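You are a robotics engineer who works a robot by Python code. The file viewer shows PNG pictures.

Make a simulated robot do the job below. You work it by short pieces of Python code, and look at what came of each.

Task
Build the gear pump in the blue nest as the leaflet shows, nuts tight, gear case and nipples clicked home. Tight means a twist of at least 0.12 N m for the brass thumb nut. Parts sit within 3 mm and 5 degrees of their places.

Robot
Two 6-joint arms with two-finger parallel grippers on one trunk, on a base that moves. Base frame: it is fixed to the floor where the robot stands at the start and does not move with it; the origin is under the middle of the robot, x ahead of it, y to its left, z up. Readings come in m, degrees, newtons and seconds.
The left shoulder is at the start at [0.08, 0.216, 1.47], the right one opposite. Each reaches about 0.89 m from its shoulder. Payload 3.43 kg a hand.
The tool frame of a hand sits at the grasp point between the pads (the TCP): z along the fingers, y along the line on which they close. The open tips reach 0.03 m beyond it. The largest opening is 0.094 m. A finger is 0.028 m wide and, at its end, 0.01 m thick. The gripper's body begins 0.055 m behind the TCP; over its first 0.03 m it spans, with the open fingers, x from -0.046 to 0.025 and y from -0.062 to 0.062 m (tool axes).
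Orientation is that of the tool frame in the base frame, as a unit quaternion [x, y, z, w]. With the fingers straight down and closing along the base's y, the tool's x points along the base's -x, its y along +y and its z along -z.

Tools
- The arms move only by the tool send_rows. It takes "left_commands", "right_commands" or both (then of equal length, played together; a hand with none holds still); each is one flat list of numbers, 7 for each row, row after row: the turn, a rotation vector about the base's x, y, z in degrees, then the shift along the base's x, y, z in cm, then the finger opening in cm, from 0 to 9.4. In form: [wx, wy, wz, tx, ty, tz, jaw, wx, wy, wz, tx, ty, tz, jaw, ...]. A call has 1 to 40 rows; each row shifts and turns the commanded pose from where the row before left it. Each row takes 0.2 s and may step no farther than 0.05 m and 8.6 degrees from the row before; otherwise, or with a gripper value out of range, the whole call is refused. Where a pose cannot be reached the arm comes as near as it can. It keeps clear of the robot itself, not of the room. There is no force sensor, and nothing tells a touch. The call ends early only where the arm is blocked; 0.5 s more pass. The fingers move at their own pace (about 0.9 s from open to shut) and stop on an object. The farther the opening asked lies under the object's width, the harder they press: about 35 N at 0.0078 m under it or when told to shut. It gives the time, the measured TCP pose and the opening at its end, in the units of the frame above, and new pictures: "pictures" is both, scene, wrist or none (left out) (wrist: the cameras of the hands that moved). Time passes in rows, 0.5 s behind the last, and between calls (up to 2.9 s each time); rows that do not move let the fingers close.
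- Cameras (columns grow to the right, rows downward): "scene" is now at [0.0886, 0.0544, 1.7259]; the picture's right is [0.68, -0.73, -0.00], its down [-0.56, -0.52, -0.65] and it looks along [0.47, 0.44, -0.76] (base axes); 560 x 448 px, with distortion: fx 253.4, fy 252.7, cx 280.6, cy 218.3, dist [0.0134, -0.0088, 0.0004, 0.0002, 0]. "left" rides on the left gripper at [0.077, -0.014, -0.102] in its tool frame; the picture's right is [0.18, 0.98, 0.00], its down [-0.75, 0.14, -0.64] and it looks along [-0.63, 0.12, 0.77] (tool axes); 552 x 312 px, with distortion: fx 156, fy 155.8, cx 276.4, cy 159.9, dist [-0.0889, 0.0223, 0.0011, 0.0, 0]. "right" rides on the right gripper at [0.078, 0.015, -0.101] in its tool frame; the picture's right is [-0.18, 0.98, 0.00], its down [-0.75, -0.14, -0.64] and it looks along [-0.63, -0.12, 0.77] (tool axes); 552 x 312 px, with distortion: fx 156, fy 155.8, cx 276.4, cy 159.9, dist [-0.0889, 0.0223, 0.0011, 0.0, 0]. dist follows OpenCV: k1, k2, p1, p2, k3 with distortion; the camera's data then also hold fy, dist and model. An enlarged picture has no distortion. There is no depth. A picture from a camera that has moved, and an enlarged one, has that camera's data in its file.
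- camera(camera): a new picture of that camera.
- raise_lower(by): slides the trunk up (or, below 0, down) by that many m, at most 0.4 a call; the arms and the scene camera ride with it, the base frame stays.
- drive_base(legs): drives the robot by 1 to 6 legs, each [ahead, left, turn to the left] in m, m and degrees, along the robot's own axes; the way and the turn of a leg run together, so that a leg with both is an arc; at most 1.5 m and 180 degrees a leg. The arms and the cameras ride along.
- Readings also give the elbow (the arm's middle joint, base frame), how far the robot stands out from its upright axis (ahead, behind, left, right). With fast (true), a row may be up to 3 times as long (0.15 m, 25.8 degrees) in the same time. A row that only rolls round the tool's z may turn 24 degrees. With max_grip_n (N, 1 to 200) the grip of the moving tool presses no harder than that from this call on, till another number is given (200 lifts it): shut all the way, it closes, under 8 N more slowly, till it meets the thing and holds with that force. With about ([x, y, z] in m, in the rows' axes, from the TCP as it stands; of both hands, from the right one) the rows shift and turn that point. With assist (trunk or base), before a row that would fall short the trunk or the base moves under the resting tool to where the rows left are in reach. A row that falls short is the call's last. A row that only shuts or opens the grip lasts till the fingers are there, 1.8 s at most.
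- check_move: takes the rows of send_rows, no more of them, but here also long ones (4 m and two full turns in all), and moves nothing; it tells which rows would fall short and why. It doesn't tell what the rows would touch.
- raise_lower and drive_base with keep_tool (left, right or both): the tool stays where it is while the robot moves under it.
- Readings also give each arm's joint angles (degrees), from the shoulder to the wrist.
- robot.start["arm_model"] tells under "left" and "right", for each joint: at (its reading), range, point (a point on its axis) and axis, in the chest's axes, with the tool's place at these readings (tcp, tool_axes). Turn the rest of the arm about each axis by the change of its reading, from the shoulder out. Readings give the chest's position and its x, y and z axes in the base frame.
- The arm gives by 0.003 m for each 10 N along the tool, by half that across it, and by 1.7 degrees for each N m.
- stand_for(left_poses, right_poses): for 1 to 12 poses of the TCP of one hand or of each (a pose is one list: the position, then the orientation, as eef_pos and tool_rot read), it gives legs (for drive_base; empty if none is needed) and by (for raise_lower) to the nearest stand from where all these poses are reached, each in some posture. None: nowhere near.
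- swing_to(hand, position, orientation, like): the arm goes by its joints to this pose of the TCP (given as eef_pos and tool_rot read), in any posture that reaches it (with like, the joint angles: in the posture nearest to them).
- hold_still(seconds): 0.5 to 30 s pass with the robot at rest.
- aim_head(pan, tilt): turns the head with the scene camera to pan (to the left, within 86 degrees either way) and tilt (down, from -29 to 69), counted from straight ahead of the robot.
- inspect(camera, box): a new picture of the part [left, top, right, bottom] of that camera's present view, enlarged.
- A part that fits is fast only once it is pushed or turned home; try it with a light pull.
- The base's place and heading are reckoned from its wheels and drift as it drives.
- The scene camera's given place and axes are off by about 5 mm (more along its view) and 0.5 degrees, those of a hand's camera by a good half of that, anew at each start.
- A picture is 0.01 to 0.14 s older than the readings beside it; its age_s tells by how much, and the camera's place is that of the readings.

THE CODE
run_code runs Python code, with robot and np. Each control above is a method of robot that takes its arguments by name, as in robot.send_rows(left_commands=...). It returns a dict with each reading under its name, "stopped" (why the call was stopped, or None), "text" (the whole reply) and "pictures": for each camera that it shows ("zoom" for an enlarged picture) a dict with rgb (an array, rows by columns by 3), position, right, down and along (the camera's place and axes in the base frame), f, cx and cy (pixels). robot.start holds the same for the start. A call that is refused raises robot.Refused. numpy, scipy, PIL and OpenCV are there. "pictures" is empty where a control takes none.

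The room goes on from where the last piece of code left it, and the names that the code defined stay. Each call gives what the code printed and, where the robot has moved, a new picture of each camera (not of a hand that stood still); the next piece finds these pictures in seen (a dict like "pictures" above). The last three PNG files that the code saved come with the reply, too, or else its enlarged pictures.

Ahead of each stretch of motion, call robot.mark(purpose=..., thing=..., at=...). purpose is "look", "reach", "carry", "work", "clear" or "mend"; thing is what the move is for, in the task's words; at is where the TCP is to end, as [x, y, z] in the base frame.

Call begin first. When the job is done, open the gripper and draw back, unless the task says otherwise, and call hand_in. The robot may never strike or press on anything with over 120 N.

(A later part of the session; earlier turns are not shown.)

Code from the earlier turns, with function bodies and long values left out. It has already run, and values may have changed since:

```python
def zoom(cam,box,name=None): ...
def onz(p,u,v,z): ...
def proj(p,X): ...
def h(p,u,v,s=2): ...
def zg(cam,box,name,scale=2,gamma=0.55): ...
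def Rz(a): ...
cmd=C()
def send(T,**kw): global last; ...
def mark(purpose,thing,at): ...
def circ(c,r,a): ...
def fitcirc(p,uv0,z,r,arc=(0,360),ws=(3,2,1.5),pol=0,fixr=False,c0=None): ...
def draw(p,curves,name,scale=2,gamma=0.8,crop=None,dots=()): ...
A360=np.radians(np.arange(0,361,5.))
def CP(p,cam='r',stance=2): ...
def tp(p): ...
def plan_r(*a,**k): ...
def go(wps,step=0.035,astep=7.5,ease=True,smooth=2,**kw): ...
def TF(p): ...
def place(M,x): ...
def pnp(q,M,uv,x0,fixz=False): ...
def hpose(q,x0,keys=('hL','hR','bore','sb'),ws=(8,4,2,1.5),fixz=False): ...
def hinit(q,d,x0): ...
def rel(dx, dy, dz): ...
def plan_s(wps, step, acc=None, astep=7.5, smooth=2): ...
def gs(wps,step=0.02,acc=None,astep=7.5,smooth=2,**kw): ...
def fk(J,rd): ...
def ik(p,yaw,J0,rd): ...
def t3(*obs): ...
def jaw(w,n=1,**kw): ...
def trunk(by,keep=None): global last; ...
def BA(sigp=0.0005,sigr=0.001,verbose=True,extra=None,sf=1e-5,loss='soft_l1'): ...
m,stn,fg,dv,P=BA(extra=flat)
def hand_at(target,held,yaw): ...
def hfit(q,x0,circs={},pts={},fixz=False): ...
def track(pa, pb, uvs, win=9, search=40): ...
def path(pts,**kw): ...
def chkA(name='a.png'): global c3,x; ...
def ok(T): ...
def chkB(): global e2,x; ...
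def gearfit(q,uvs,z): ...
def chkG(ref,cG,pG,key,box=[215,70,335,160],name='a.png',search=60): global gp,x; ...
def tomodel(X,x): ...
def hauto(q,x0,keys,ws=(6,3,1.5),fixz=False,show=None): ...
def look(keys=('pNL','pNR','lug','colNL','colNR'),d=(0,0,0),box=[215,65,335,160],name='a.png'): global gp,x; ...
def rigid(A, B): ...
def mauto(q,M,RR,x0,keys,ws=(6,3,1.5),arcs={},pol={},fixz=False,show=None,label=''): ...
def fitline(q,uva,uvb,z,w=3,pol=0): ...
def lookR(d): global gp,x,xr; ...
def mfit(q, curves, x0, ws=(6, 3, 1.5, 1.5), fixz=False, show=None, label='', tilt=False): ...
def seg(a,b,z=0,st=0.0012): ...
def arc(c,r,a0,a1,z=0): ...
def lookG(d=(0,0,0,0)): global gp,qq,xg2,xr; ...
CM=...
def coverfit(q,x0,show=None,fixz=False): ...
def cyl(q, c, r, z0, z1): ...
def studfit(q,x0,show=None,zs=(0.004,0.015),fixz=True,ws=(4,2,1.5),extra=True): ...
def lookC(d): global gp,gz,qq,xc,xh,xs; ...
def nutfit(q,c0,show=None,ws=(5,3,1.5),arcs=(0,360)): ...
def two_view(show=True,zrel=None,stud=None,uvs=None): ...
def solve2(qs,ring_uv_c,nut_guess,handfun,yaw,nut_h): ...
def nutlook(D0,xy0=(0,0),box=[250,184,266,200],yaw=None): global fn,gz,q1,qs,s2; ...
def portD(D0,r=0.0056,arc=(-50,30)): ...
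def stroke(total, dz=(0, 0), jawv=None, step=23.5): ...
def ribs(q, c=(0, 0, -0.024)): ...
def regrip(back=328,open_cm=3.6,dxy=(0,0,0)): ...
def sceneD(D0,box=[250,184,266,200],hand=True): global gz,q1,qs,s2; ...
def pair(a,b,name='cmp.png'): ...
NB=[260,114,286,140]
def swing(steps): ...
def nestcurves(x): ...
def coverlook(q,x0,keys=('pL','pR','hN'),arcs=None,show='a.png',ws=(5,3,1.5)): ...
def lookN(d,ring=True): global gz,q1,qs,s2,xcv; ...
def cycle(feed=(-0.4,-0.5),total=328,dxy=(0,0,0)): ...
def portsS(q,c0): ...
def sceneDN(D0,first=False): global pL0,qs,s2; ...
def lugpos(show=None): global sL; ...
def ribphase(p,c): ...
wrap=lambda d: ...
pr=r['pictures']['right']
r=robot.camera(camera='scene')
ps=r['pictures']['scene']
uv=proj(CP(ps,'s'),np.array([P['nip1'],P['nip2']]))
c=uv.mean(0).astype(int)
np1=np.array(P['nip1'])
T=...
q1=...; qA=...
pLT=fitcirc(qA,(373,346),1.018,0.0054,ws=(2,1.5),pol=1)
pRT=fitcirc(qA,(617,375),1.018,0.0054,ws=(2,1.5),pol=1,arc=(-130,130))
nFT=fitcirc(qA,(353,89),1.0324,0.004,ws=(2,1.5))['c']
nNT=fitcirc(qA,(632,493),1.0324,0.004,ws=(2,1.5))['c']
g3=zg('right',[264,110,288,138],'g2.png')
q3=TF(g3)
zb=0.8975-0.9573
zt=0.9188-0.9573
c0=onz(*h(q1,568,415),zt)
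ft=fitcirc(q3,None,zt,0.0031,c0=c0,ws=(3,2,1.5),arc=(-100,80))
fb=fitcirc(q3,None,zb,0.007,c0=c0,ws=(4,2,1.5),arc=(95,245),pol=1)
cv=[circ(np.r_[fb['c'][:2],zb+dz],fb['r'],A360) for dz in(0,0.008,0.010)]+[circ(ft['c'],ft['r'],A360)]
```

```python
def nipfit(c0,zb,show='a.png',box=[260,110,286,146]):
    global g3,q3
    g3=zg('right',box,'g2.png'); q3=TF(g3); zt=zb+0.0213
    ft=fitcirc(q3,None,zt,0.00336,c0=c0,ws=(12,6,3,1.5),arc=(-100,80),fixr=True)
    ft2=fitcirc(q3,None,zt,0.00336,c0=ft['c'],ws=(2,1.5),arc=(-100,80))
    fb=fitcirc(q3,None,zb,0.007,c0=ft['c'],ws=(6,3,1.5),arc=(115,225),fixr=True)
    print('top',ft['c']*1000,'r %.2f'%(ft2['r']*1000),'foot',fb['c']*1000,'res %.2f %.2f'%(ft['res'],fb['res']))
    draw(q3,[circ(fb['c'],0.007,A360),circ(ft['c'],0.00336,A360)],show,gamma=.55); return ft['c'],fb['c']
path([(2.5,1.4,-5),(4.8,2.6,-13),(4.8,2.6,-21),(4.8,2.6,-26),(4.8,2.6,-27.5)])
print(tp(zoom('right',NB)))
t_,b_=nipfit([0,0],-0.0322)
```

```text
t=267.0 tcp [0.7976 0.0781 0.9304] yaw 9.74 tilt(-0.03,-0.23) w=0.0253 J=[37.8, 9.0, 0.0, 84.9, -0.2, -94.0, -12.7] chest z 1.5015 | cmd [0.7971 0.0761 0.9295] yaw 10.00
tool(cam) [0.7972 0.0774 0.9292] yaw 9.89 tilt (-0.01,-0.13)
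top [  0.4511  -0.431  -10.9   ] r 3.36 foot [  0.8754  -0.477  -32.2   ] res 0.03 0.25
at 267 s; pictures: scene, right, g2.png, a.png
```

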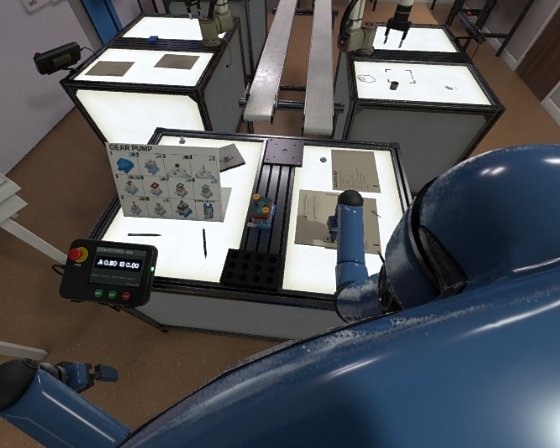

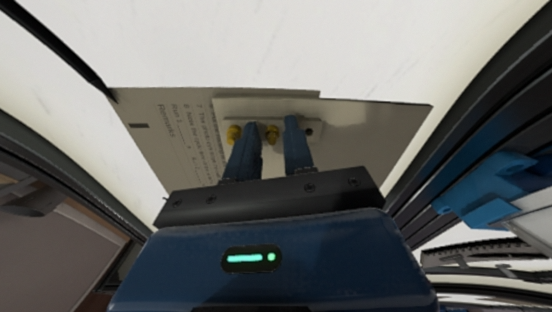

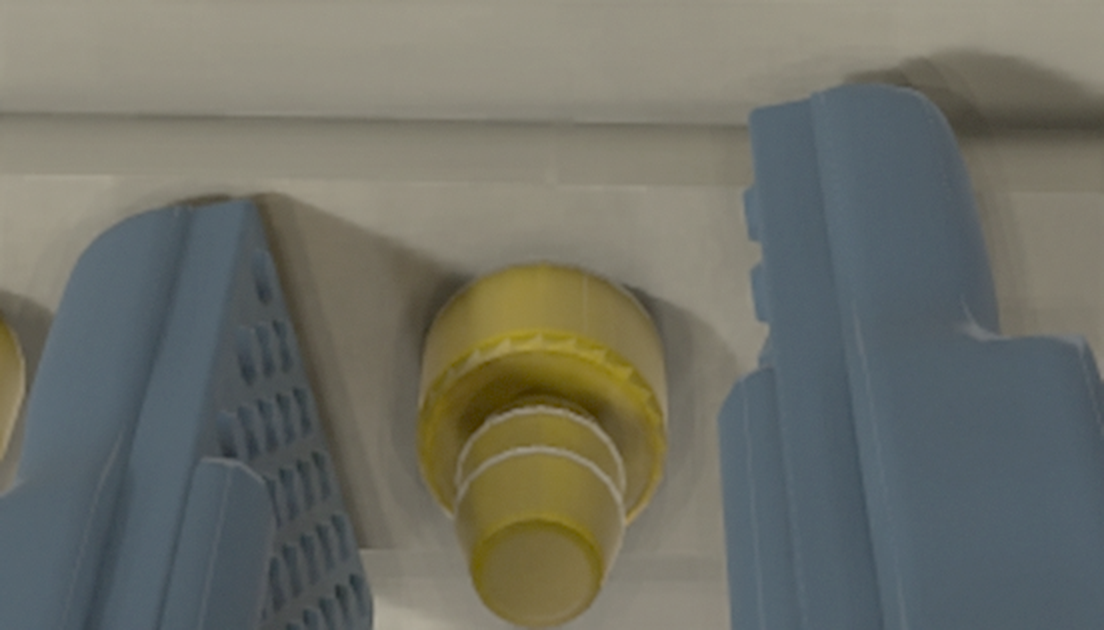

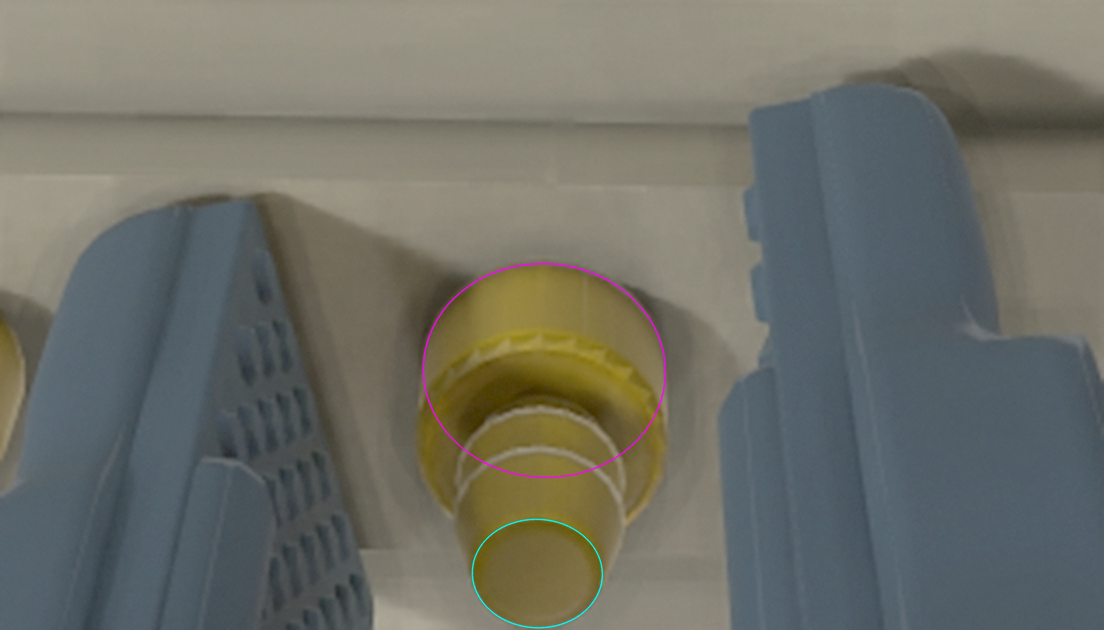

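```python
jaw(0)
tH,bH=nipfit([0.0005,0],-0.0322,box=[260,112,286,150])
mark('carry','yellow nipple',[pLT['c'][0],pLT['c'][1],1.050])
path([(0,0,2),(0,0,6),(0,0,12),(0,0,17)])
tH,bH=nipfit([0.0005,0],-0.0322,box=[260,112,286,150])
```

```text
t=268.0 tcp [0.7981 0.0795 0.9308] yaw 9.74 tilt(-0.03,-0.23) w=0.0123 J=[37.8, 9.1, 0.0, 85.1, -0.2, -94.2, -12.7] chest z 1.5015 | cmd [0.7971 0.0761 0.9295] yaw 10.00
top [ -0.4822   0.4515 -10.9   ] r 3.35 foot [ -0.1116   0.0304 -32.2   ] res 0.10 0.08
t=269.1 tcp [0.7979 0.0788 0.947 ] yaw 9.74 tilt(-0.03,-0.23) w=0.0123 J=[37.8, 8.9, 0.0, 88.2, -0.2, -97.2, -12.7] chest z 1.5015 | cmd [0.7971 0.0761 0.9465] yaw 10.00
top [ -0.4767   0.4497 -10.9   ] r 3.34 foot [ -0.1667   0.0558 -32.2   ] res 0.14 0.15
at 269 s; pictures: scene, right, g2.png, a.png
```

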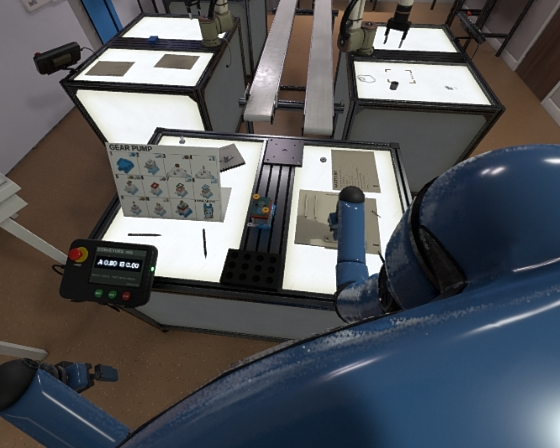

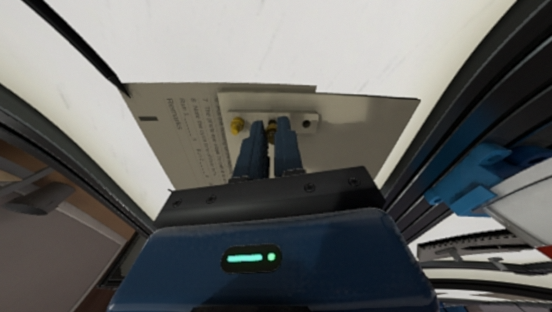

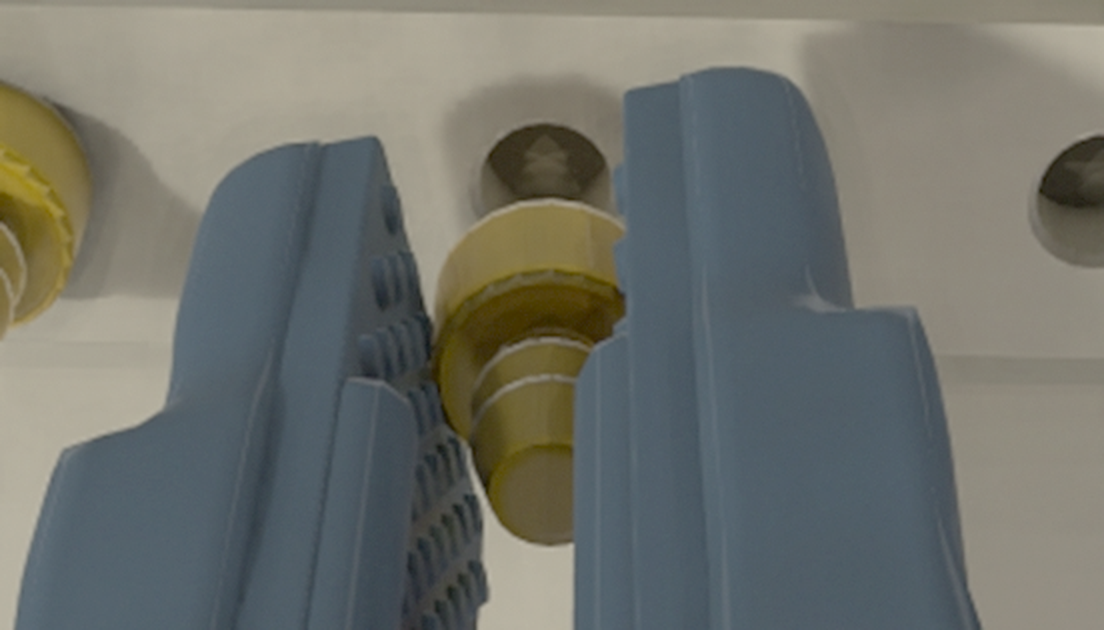

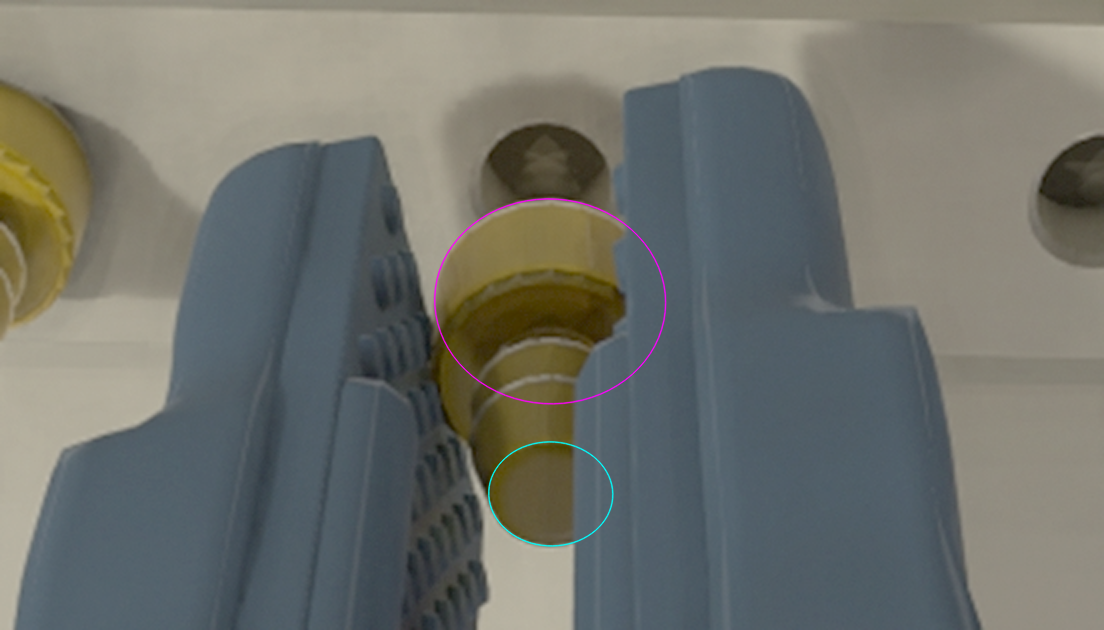

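```python
ZB=-0.033
tH,bH=nipfit([0.0002,0],ZB,box=[260,112,286,150])
hole=fitcirc(q3,(547,180),ZB-0.0165,0.0043,ws=(3,2,1.5),arc=(100,250),pol=1); print('holder hole',hole['c']*1000,hole['r']*1000)
tg=pLT['c'][:2]-np.array([0.0012,0.0022])
T=plan_s([(0.805,0.12,0.995,10,None),(0.84,0.29,1.074,10.5,None),(tg[0],tg[1],1.078,11,None),(tg[0],tg[1],1.068,11,None)],0.025,0.25)
print(len(T),ok(T)); print(np.round(T,4))
if ok(T):
    send(T)
    gz=zg('right',[232,90,312,160],'g1.png'); q1=TF(gz); print(tp(gz))
    s2=zg('scene',[248,190,278,218],'s.png',gamma=0.6); qs=CP(s2,'s')
```

```text
top [  0.0568   0.3129 -11.7   ] r 3.32 foot [  0.2304  -0.03   -33.    ] res 0.15 0.13
holder hole [  0.5488  -0.6486 -49.5   ] 4.288834513767098
19 True
[[ 0.7971  0.0761  0.9465 10.      0.    ]
 [ 0.7978  0.0801  0.9509 10.      0.    ]
 [ 0.7993  0.0881  0.9597 10.      0.    ]
 [ 0.8014  0.1     0.9729 10.      0.    ]
 [ 0.8046  0.1172  0.9892 10.0128  0.    ]
 [ 0.8085  0.1368  1.0023 10.0517  0.    ]
 [ 0.8128  0.1579  1.0126 10.1116  0.    ]
 [ 0.8172  0.1793  1.0225 10.1743  0.    ]
 [ 0.8216  0.2006  1.0325 10.237   0.    ]
 [ 0.826   0.2219  1.0424 10.2998  0.    ]
 [ 0.8304  0.2432  1.0523 10.3625  0.    ]
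 [ 0.8348  0.2646  1.0621 10.4255  0.    ]
 [ 0.8388  0.2867  1.0701 10.5034  0.    ]
 [ 0.8421  0.31    1.0745 10.6072  0.    ]
 [ 0.8447  0.3337  1.0758 10.7302  0.    ]
 [ 0.8473  0.3575  1.0768 10.8553  0.    ]
 [ 0.8492  0.3753  1.0776 10.9491  0.    ]
 [ 0.8503  0.3849  1.074  10.9998  0.    ]
 [ 0.8503  0.385   1.068  11.      0.    ]]
t=273.0 tcp [0.8504 0.3866 1.0695] yaw 10.68 tilt(-0.23,0.03) w=0.0123 J=[3.2, 33.8, 0.0, 72.4, 0.1, -106.5, 21.1] chest z 1.5015 | cmd [0.8503 0.385  1.068 ] yaw 11.00
tool(cam) [0.8489 0.3873 1.0692] yaw 10.77 tilt (-0.35,-0.09)
at 273 s; pictures: scene, right, a.png, g1.png, s.png
```

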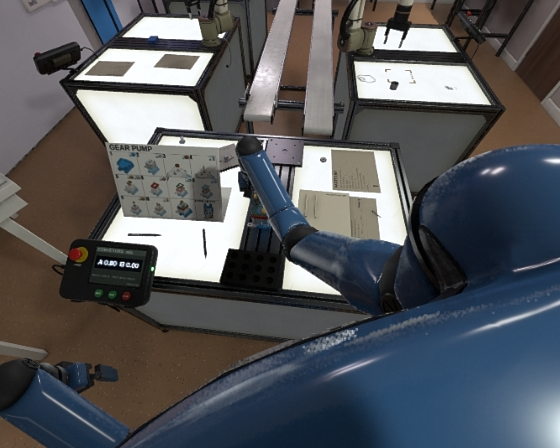

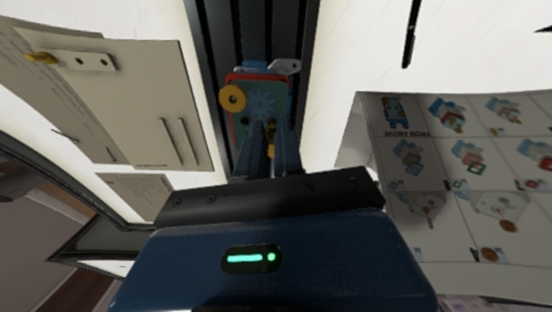

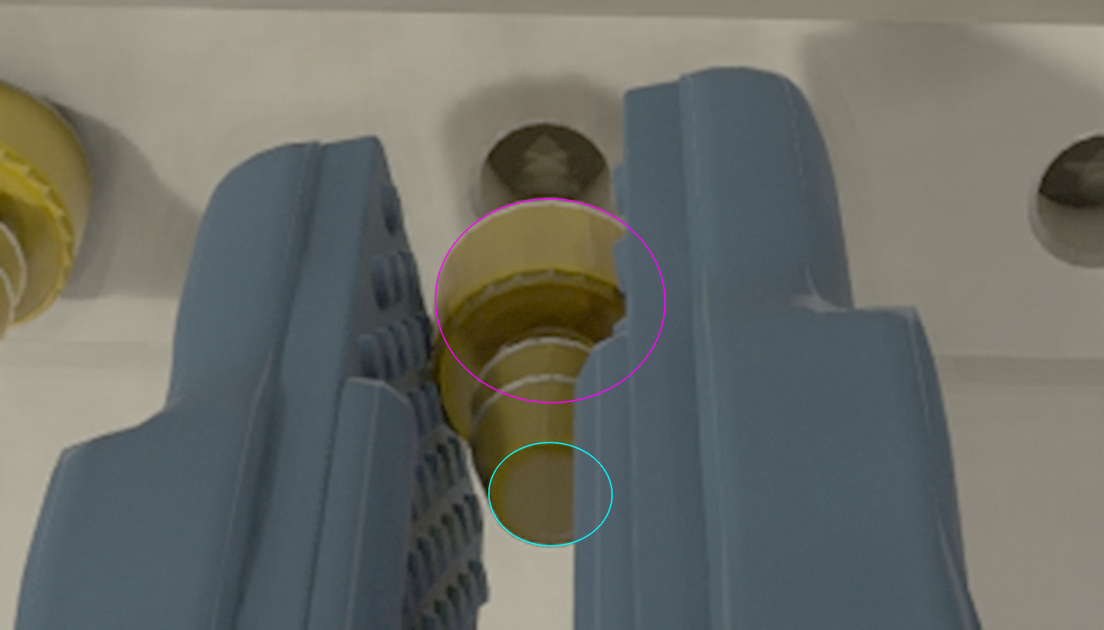

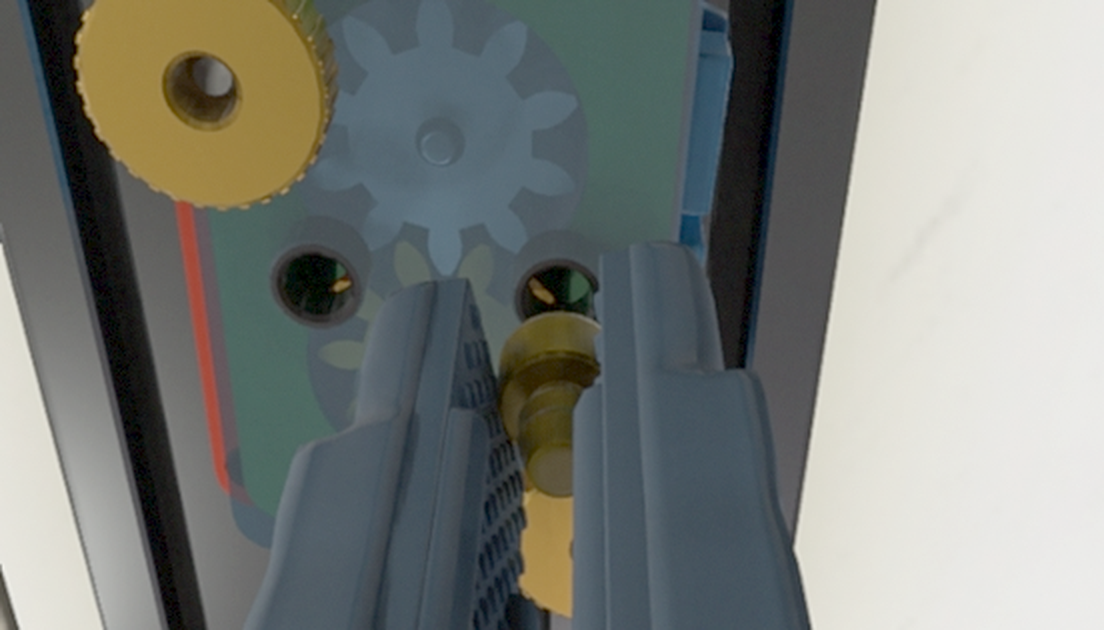

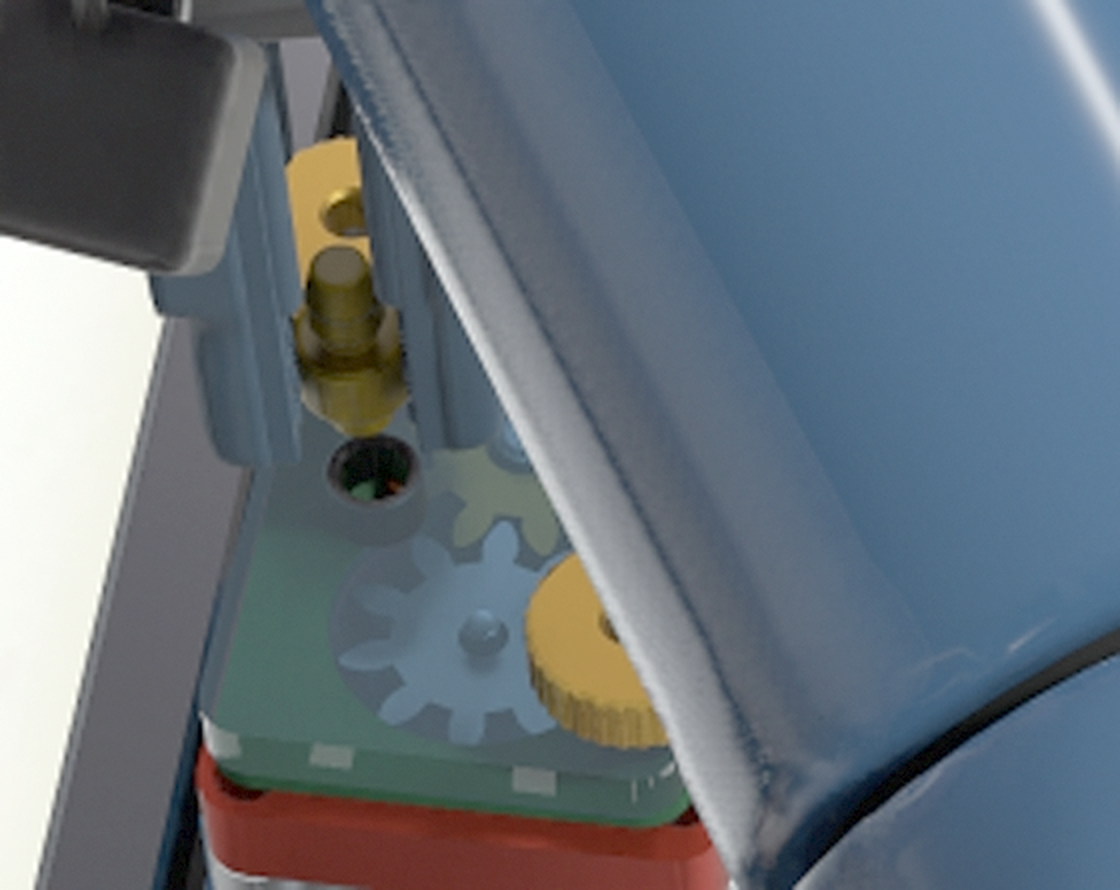

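```python
AM={'pL':CM['pL'],'pR':CM['pR'],'nN':CM['hN']+[0,0,0.0144],'st':np.array([-0.0147,-0.0002,-0.0089])}
AR={'pL':0.0048,'pR':0.0048,'nN':0.004,'st':0.0019}
cyaw=-3.6-10.75
zc=-0.0513
x0=np.r_[(np.array([0.001,0.001])-(Rz(cyaw)@CM['pL'])[:2]),zc,cyaw]
xa=mauto(q1,AM,AR,x0,('pL','pR','nN','st'),ws=(6,3,1.5),pol={'pL':1,'pR':1},arcs={'pL':(125,275)},show='a.png',label='free')
print('port',place(AM['pL'],xa)*1000)
g3=zg('right',[262,108,286,132],'g2.png'); q3=TF(g3)
for z in(zc,xa[2]):
    f=fitcirc(q3,None,z,0.0048,c0=place(AM['pL'],xa)[0],ws=(5,3,1.5),pol=1,arc=(115,265),fixr=True); print(z,f['c']*1000,f['res'])
draw(q3,[circ(f['c'],0.0048,A360)],'b.png',gamma=.55)
tH,bH=nipfit([0.0002,0],ZB,box=[260,112,286,150],show='c.png')
pS=fitcirc(qs,(372,468),1.018,0.0054,ws=(2,1.5),pol=1,arc=(80,280),fixr=True)['c']
for zt in(1.0565,1.0575,1.0585):
    tS=fitcirc(qs,(341,266),zt,0.0030,ws=(2,1.5))['c']; print('scene: top z',zt,'port - nipple',Rz(-10.75)@(pS-tS)*1000)
```

```text
free [ -0.0042  -0.0138  -0.0475 -13.2388] res 1.49
port [[ -0.7229   0.7812 -47.5092]]
-0.0513 [ -0.3049   0.8341 -51.3   ] 0.2712256500543342
-0.047509202368952855 [ -0.5505   0.7907 -47.5092] 0.5124018679514991
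top [  0.0733   0.2037 -11.7   ] r 3.42 foot [  0.2135  -0.0688 -33.    ] res 0.21 0.19
scene: top z 1.0565 port - nipple [  0.3764  -0.5139 -38.5   ]
scene: top z 1.0575 port - nipple [  1.2007  -0.47   -39.5   ]
scene: top z 1.0585 port - nipple [  2.0307  -0.4279 -40.5   ]
at 273 s; pictures: b.png, g2.png, c.png
```

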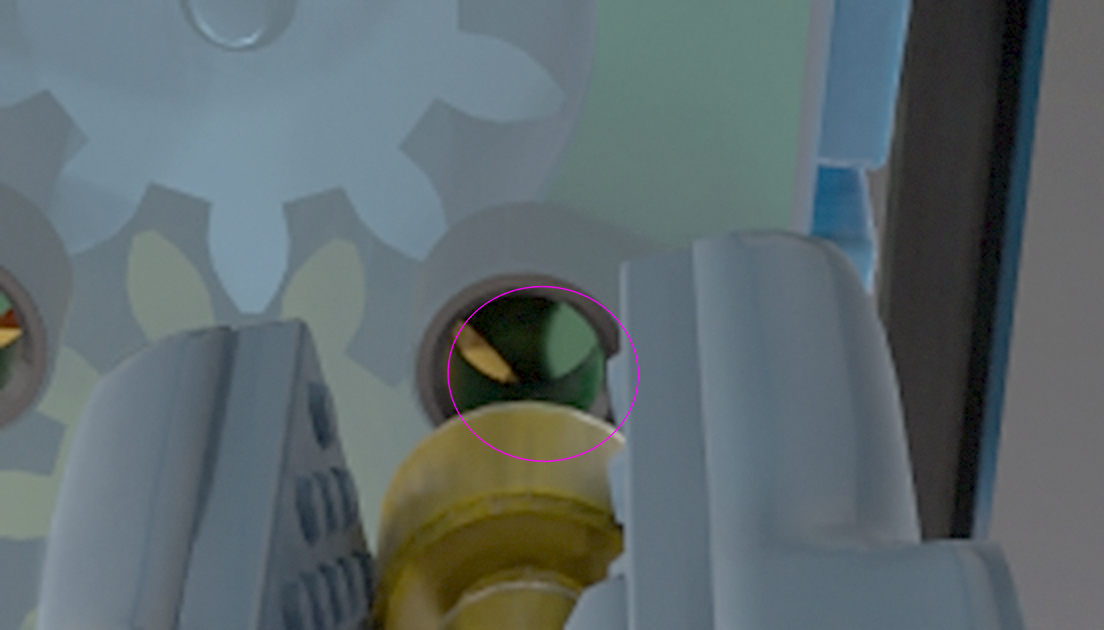

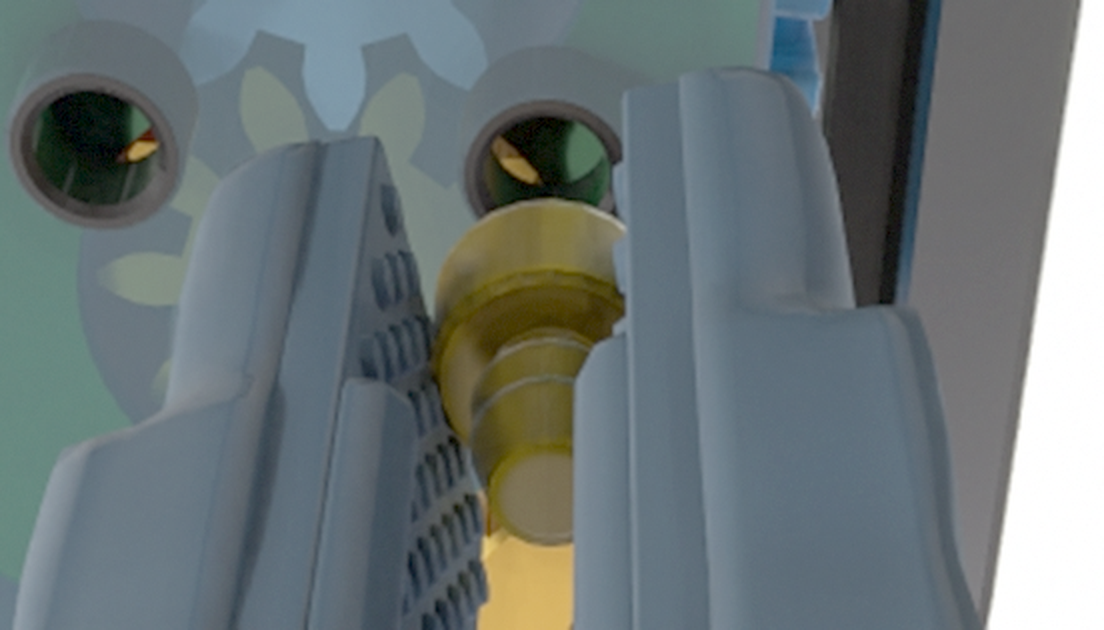

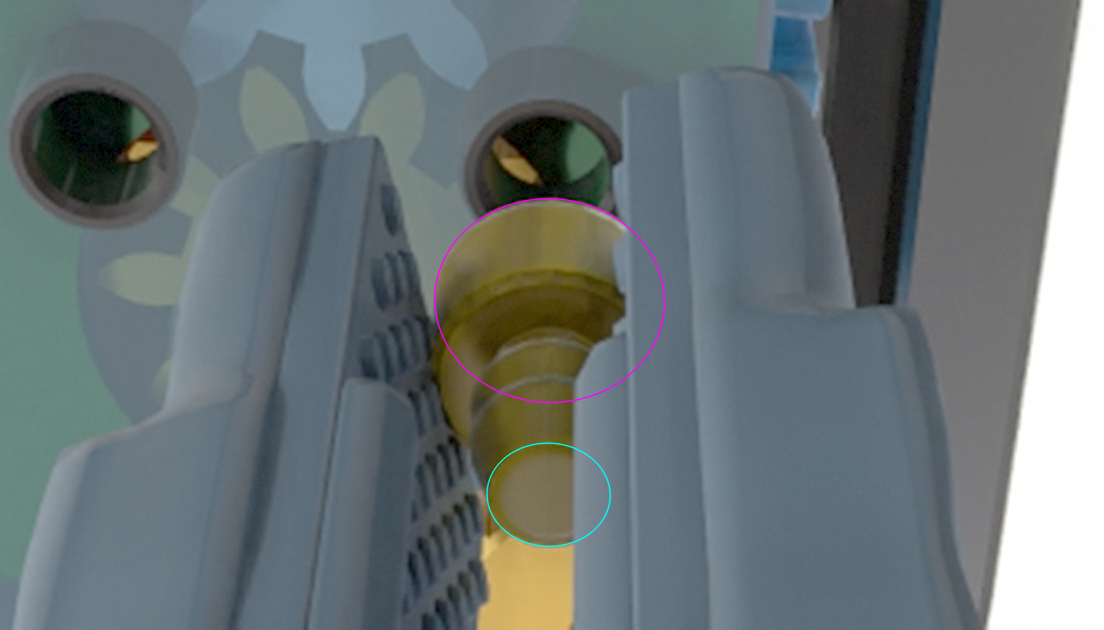

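```python
def ringfit(q,uv,z,arc=(0,360),c0=None,ws=(3,2,1.5)):
    f=fitcirc(q,uv,z,0.0055,ws=ws,pol=1,arc=arc,fixr=True,c0=c0); return f
fR=ringfit(q3,(94,151),zc); fL=ringfit(q3,(547,172),zc,arc=(130,275))
print(fR['c']*1000,fR['res'],fL['c']*1000,fL['res'],np.linalg.norm(fR['c']-fL['c']))
draw(q3,[circ(f['c'],0.0055,A360) for f in(fR,fL)],'b.png',gamma=.55)
fN=fitcirc(q1,(202,90),zc+0.0144,0.004,ws=(2,1.5),fixr=True); fS=fitcirc(q1,(435,147),zc-0.0089,0.0019,ws=(2,1.5),fixr=True)
fN2=fitcirc(q1,None,zc+0.0144,0.0118,c0=fN['c'],ws=(2,1.5),arc=(-100,100)); print(fN['c']*1000,fN2['c']*1000,fN2['r'],fS['c']*1000)
uvs=np.array([proj(q1,f['c'])[0] for f in(fL,fR,fN,fS)])
xa,e=pnp(q1,np.array([AM[k] for k in('pL','pR','nN','st')]),uvs,x0,False); print(xa,e,place(AM['pL'],xa)*1000)
```

```text
[ -6.3854 -29.7504 -51.3   ] 0.3219128180574242 [  0.9231  -0.6539 -51.3   ] 0.13607394855673566 0.030000410240048736
[-35.5787 -30.0293 -36.9   ] [-35.6358 -30.3004 -36.9   ] 0.012130716148705322 [-17.3548 -12.2423 -60.2   ]
[ -0.0034  -0.0151  -0.0501 -13.8203] 1.1367671916260065 [[  0.1656  -0.4999 -50.0529]]
at 273 s; pictures: b.png
```

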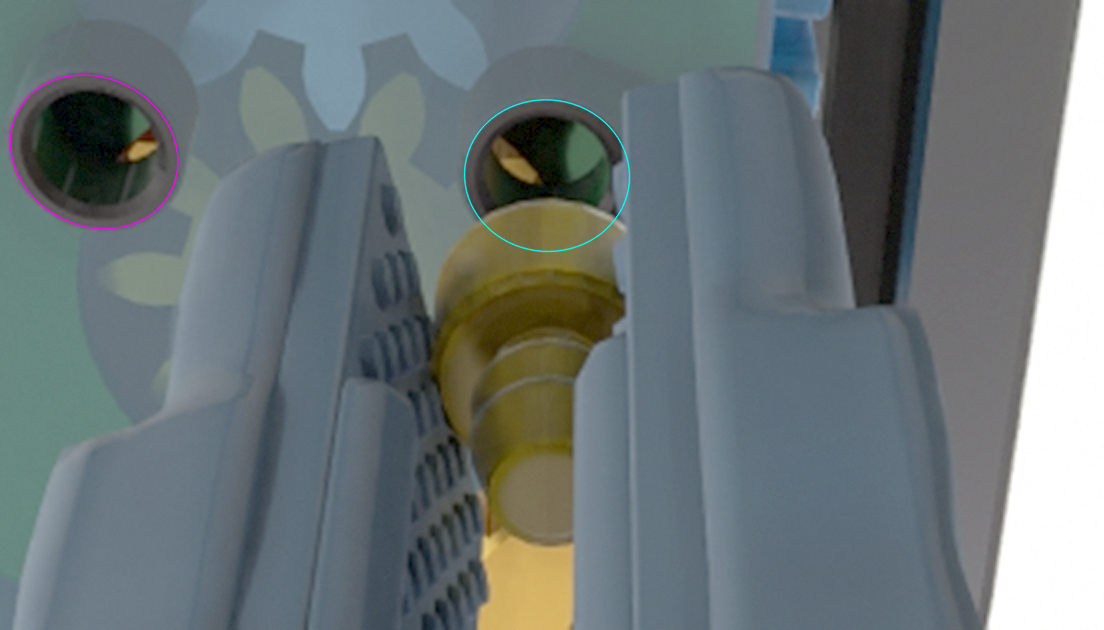

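```python
dLR=fL['c']-fR['c']; zport=zc; other=fR['c'].copy()
def portlook(d,box=[236,106,290,150],sign=1):
    global g3,q3,other,zport
    g3=zg('right',box,'g2.png'); q3=TF(g3); print(tp(g3))
    zport=zport-d[2]/1000
    c0=other-np.array(d)/1000
    f=fitcirc(q3,None,zport,0.0055,c0=c0,ws=(8,4,2,1.5),pol=1,fixr=True); g=fitcirc(q3,None,zport,0.0055,c0=f['c'],ws=(1.5,1.5),pol=1)
    other=f['c']; print('port at',(f['c']+sign*dLR)*1000,'r %.2f res %.2f'%(g['r']*1000,f['res']))
    draw(q3,[circ(f['c'],0.0055,A360)],'b.png',gamma=.55)
path([(0.5,-0.35,-3),(0.5,-0.35,-6.5),(0.5,-0.35,-8.5)])
portlook((0.5,-0.4,-8.5))
s2=zg('scene',[248,190,278,218],'s.png',gamma=0.6); qs=CP(s2,'s')
for zt in(1.048,1.049,1.050):
    tS=fitcirc(qs,None,zt,0.0030,c0=pS,ws=(6,3,1.5))['c']; print('scene: top z',zt,'port - nipple',Rz(-10.75)@(pS-tS)*1000)
```

```text
t=273.9 tcp [0.8519 0.3874 1.0612] yaw 10.68 tilt(-0.11,0.01) w=0.0123 J=[3.3, 33.6, 0.0, 71.2, 0.1, -105.0, 20.9] chest z 1.5015 | cmd [0.8508 0.3847 1.0595] yaw 11.00
tool(cam) [0.8509 0.3859 1.0602] yaw 10.76 tilt (-0.21,-0.09)
port at [  0.2709   1.0389 -42.8   ] r 5.41 res 0.31
scene: top z 1.048 port - nipple [ -0.2398   0.5918 -30.    ]
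scene: top z 1.049 port - nipple [  0.5766   0.6369 -31.    ]
scene: top z 1.05 port - nipple [  1.3963   0.6803 -32.    ]
at 274 s; pictures: scene, right, g2.png, b.png, s.png
```

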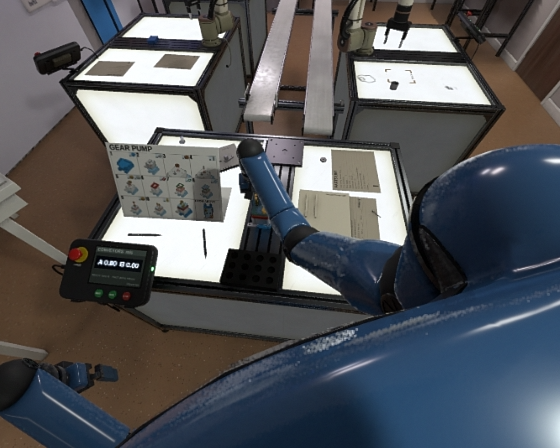

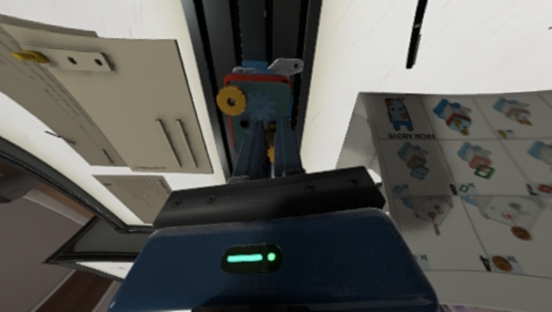

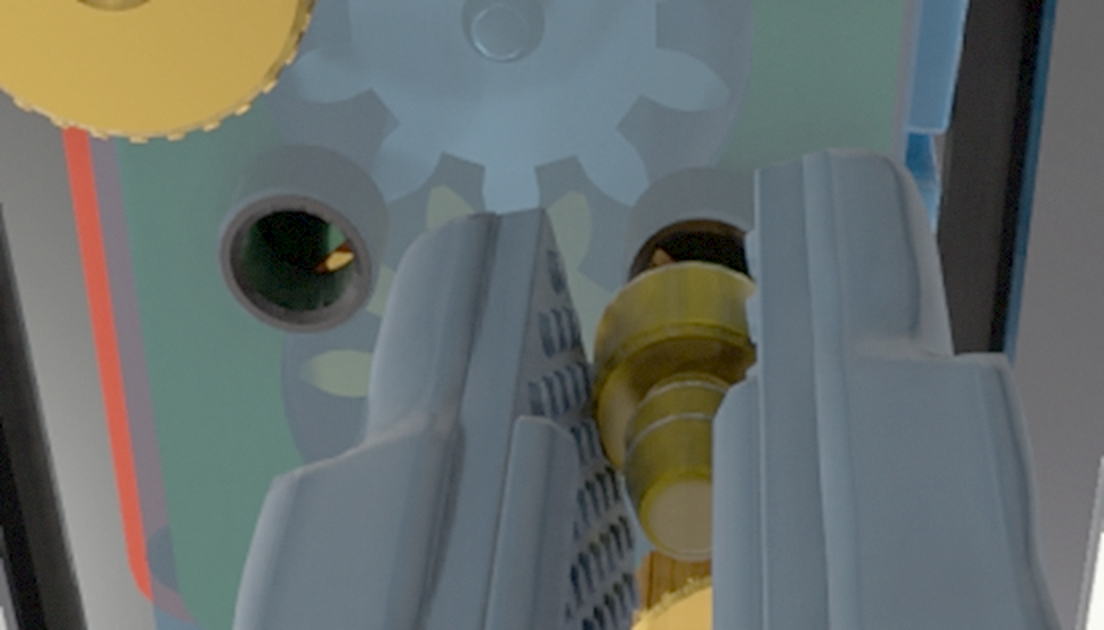

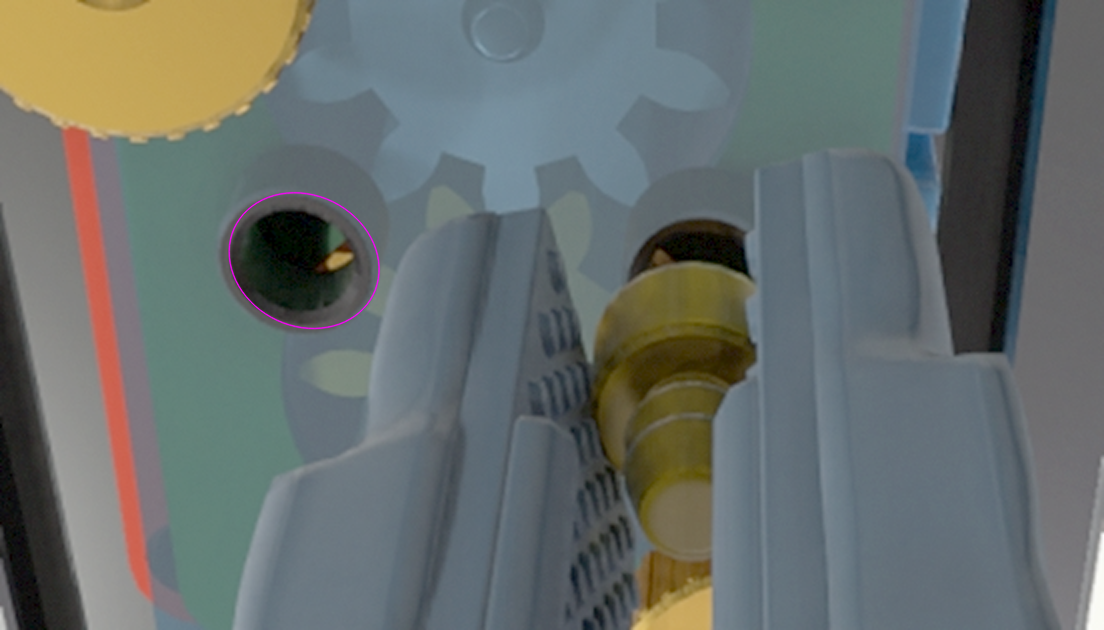

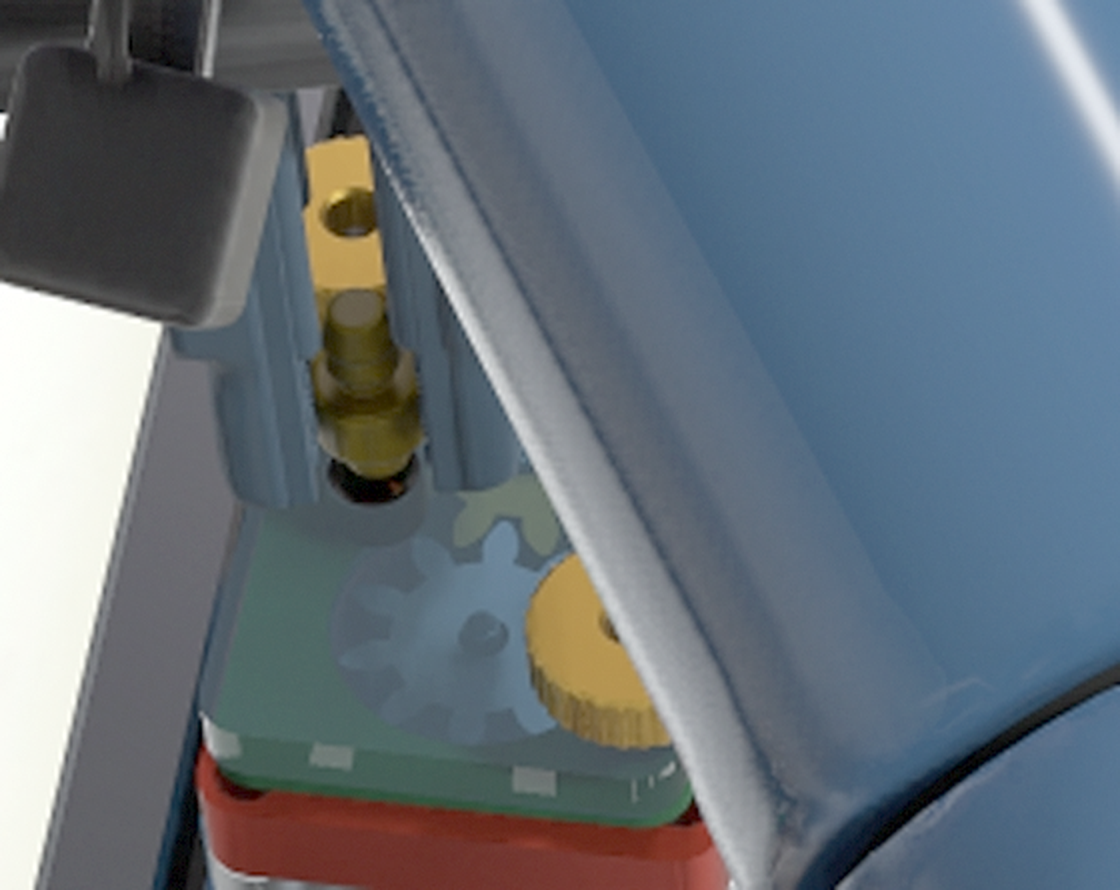

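```python
def sceneNip(z0,box=[248,190,278,218]):
    # height of the nipple's top over the cover, from the scene camera (it stands on the port's axis)
    global s2,qs
    s2=zg('scene',box,'s.png',gamma=0.6); qs=CP(s2,'s')
    nN=fitcirc(qs,None,1.0324,0.004,c0=nFT,ws=(3,2,1.5),fixr=True)['c']
    f=fitcirc(qs,None,1.018+z0/1000,0.0030,c0=pS,ws=(6,3,1.5))
    d=pS[:2]-qs['position'][:2]; L=np.linalg.norm(d); d/=L; e=(f['c']-pS)[:2]
    H=z0+1000*(e@d)*(qs['position'][2]-1.04)/L
    print('nut F moved',(nN-nFT)[:2]*1000,'top over cover %.2f'%H,'side %.2f'%(1000*(e[0]*d[1]-e[1]*d[0])),'r %.2f res %.2f'%(f['r']*1000,f['res'])); return H
H=sceneNip(31)
path([(0,0.4,-0.8),(0,0.4,-2.5),(0,0.4,-4.5),(0,0.4,-6.5)])
H=sceneNip(H-6)
tH,bH=nipfit([0.0002,0],ZB,box=[260,112,286,150],show='c.png')
```

```text
nut F moved [0.1404 0.1005] top over cover 30.21 side 0.61 r 3.08 res 0.29
t=275.2 tcp [0.8522 0.3871 1.0545] yaw 10.68 tilt(-0.11,0.01) w=0.0123 J=[3.3, 33.5, 0.0, 70.2, 0.1, -103.9, 20.9] chest z 1.5015 | cmd [0.8508 0.3851 1.053 ] yaw 11.00
nut F moved [ 0.0614 -0.0326] top over cover 24.09 side 0.41 r 3.19 res 0.30
top [  0.1589   0.3718 -11.7   ] r 3.43 foot [  0.2619   0.0757 -33.    ] res 0.17 0.28
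at 275 s; pictures: scene, right, s.png, g2.png, c.png
```

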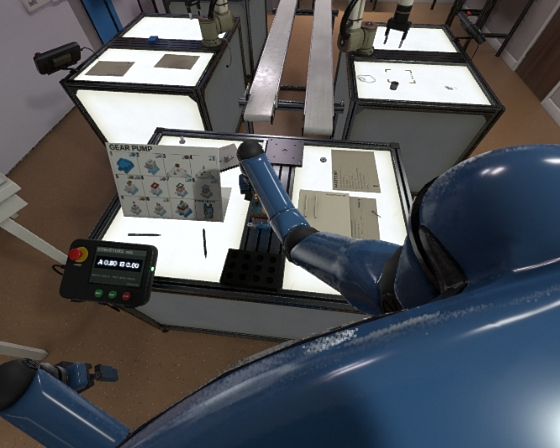

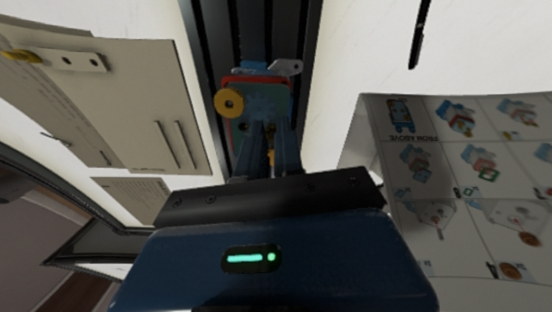

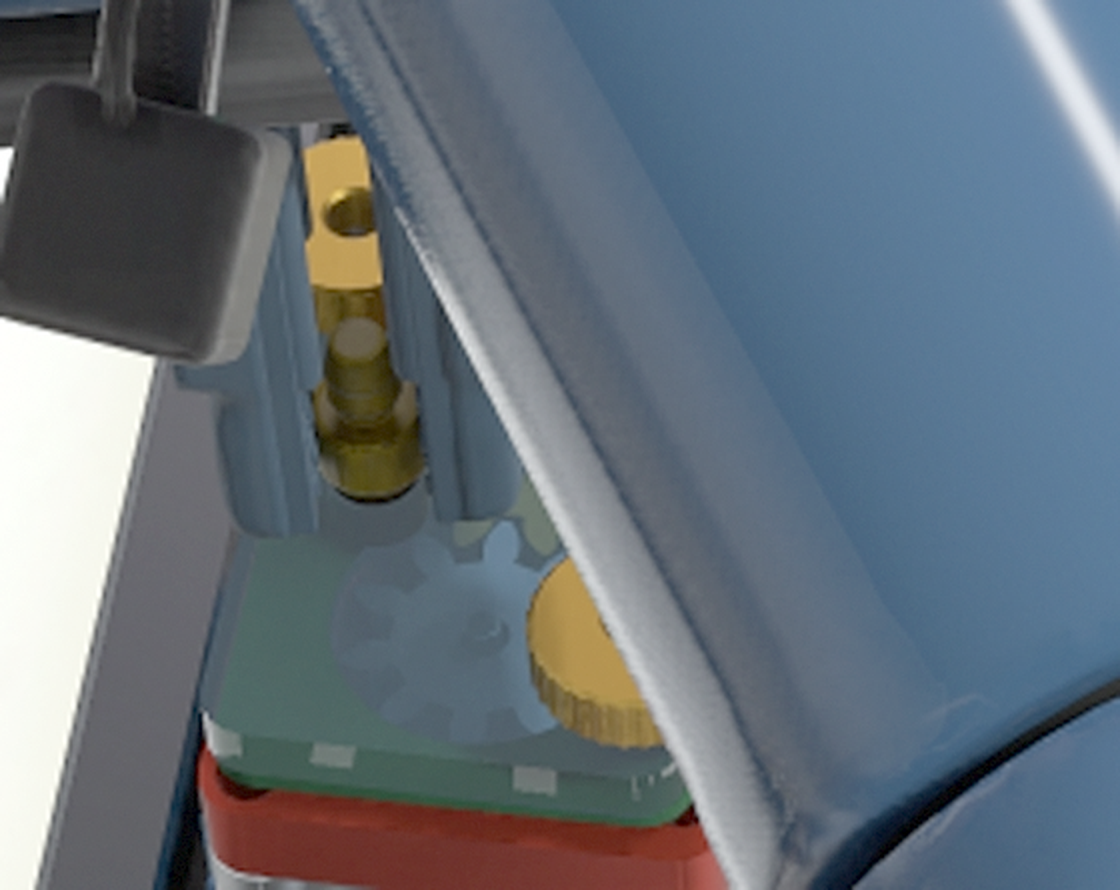

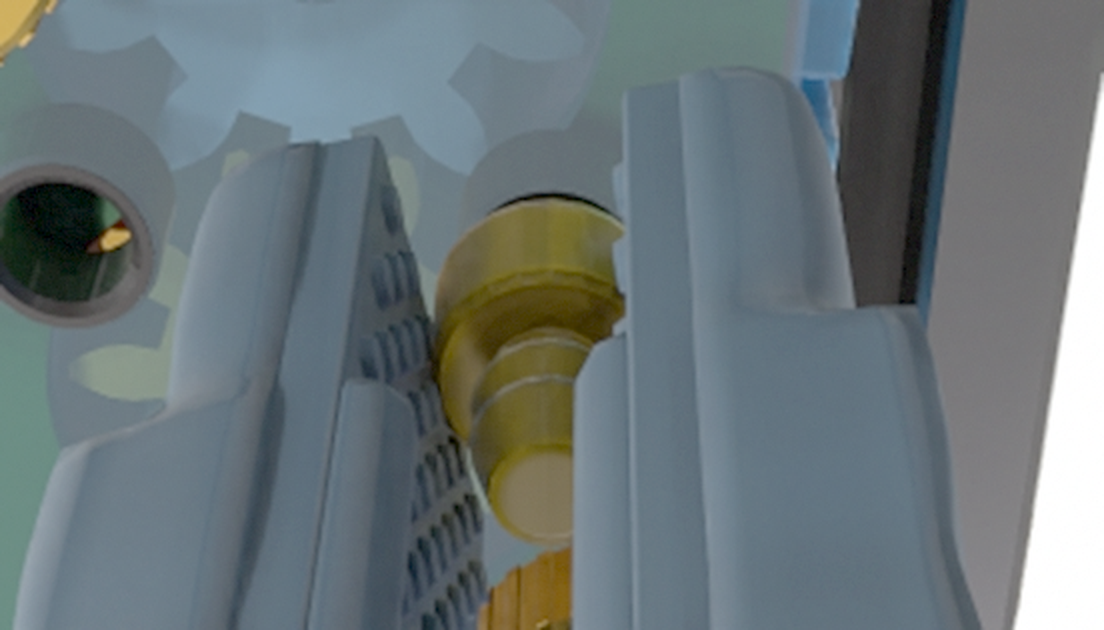

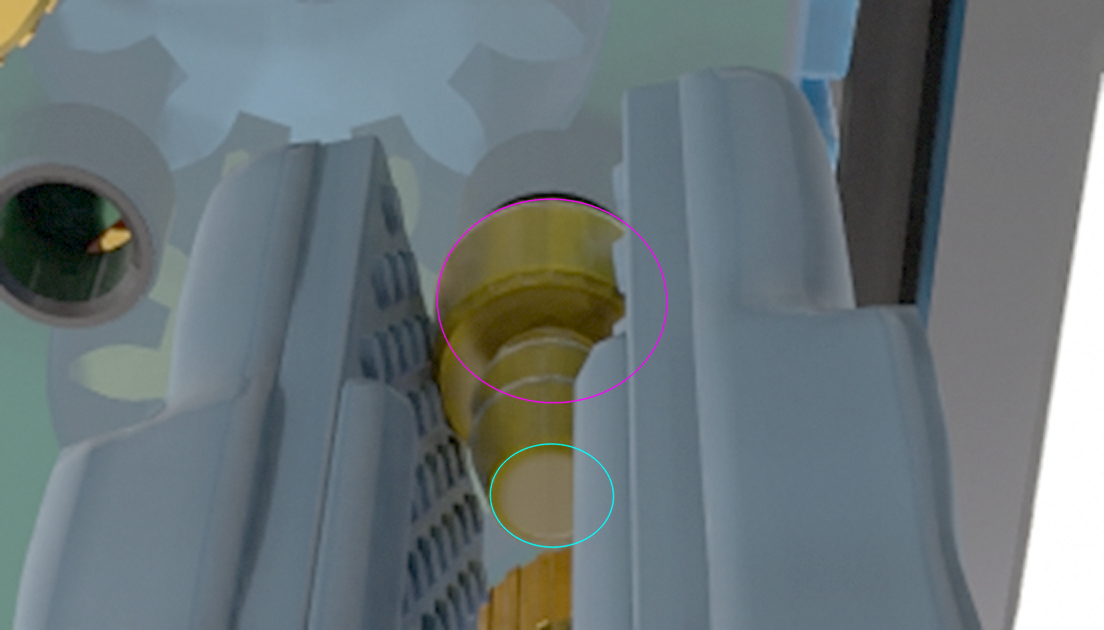

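```python
mark('work','yellow nipple',[cmd.p[0],cmd.p[1],1.0505])
zfree=cmd.p[2]; Hfree=H
path([(0,0,-2),(0,0,-4),(0,0,-6),(0,0,-8),(0,0,-9)])
H=sceneNip(H-3)
tH,bH=nipfit([0.0002,0],ZB,box=[252,112,286,150],show='c.png'); print(tp(g3))
```

```text
t=276.5 tcp [0.8513 0.3863 1.0504] yaw 10.68 tilt(-0.10,0.13) w=0.0123 J=[3.4, 33.4, 0.0, 69.6, 0.3, -103.0, 20.9] chest z 1.5023 | cmd [0.8508 0.3851 1.044 ] yaw 11.00
nut F moved [ 0.0605 -0.0295] top over cover 20.73 side 0.23 r 3.24 res 0.29
top [  0.1684   0.2215 -11.7   ] r 3.50 foot [  0.682   -0.1321 -33.    ] res 0.21 0.17
tool(cam) [0.8491 0.3873 1.0505] yaw 10.82 tilt (0.12,0.27)
at 277 s; pictures: scene, right, s.png, g2.png, c.png
```

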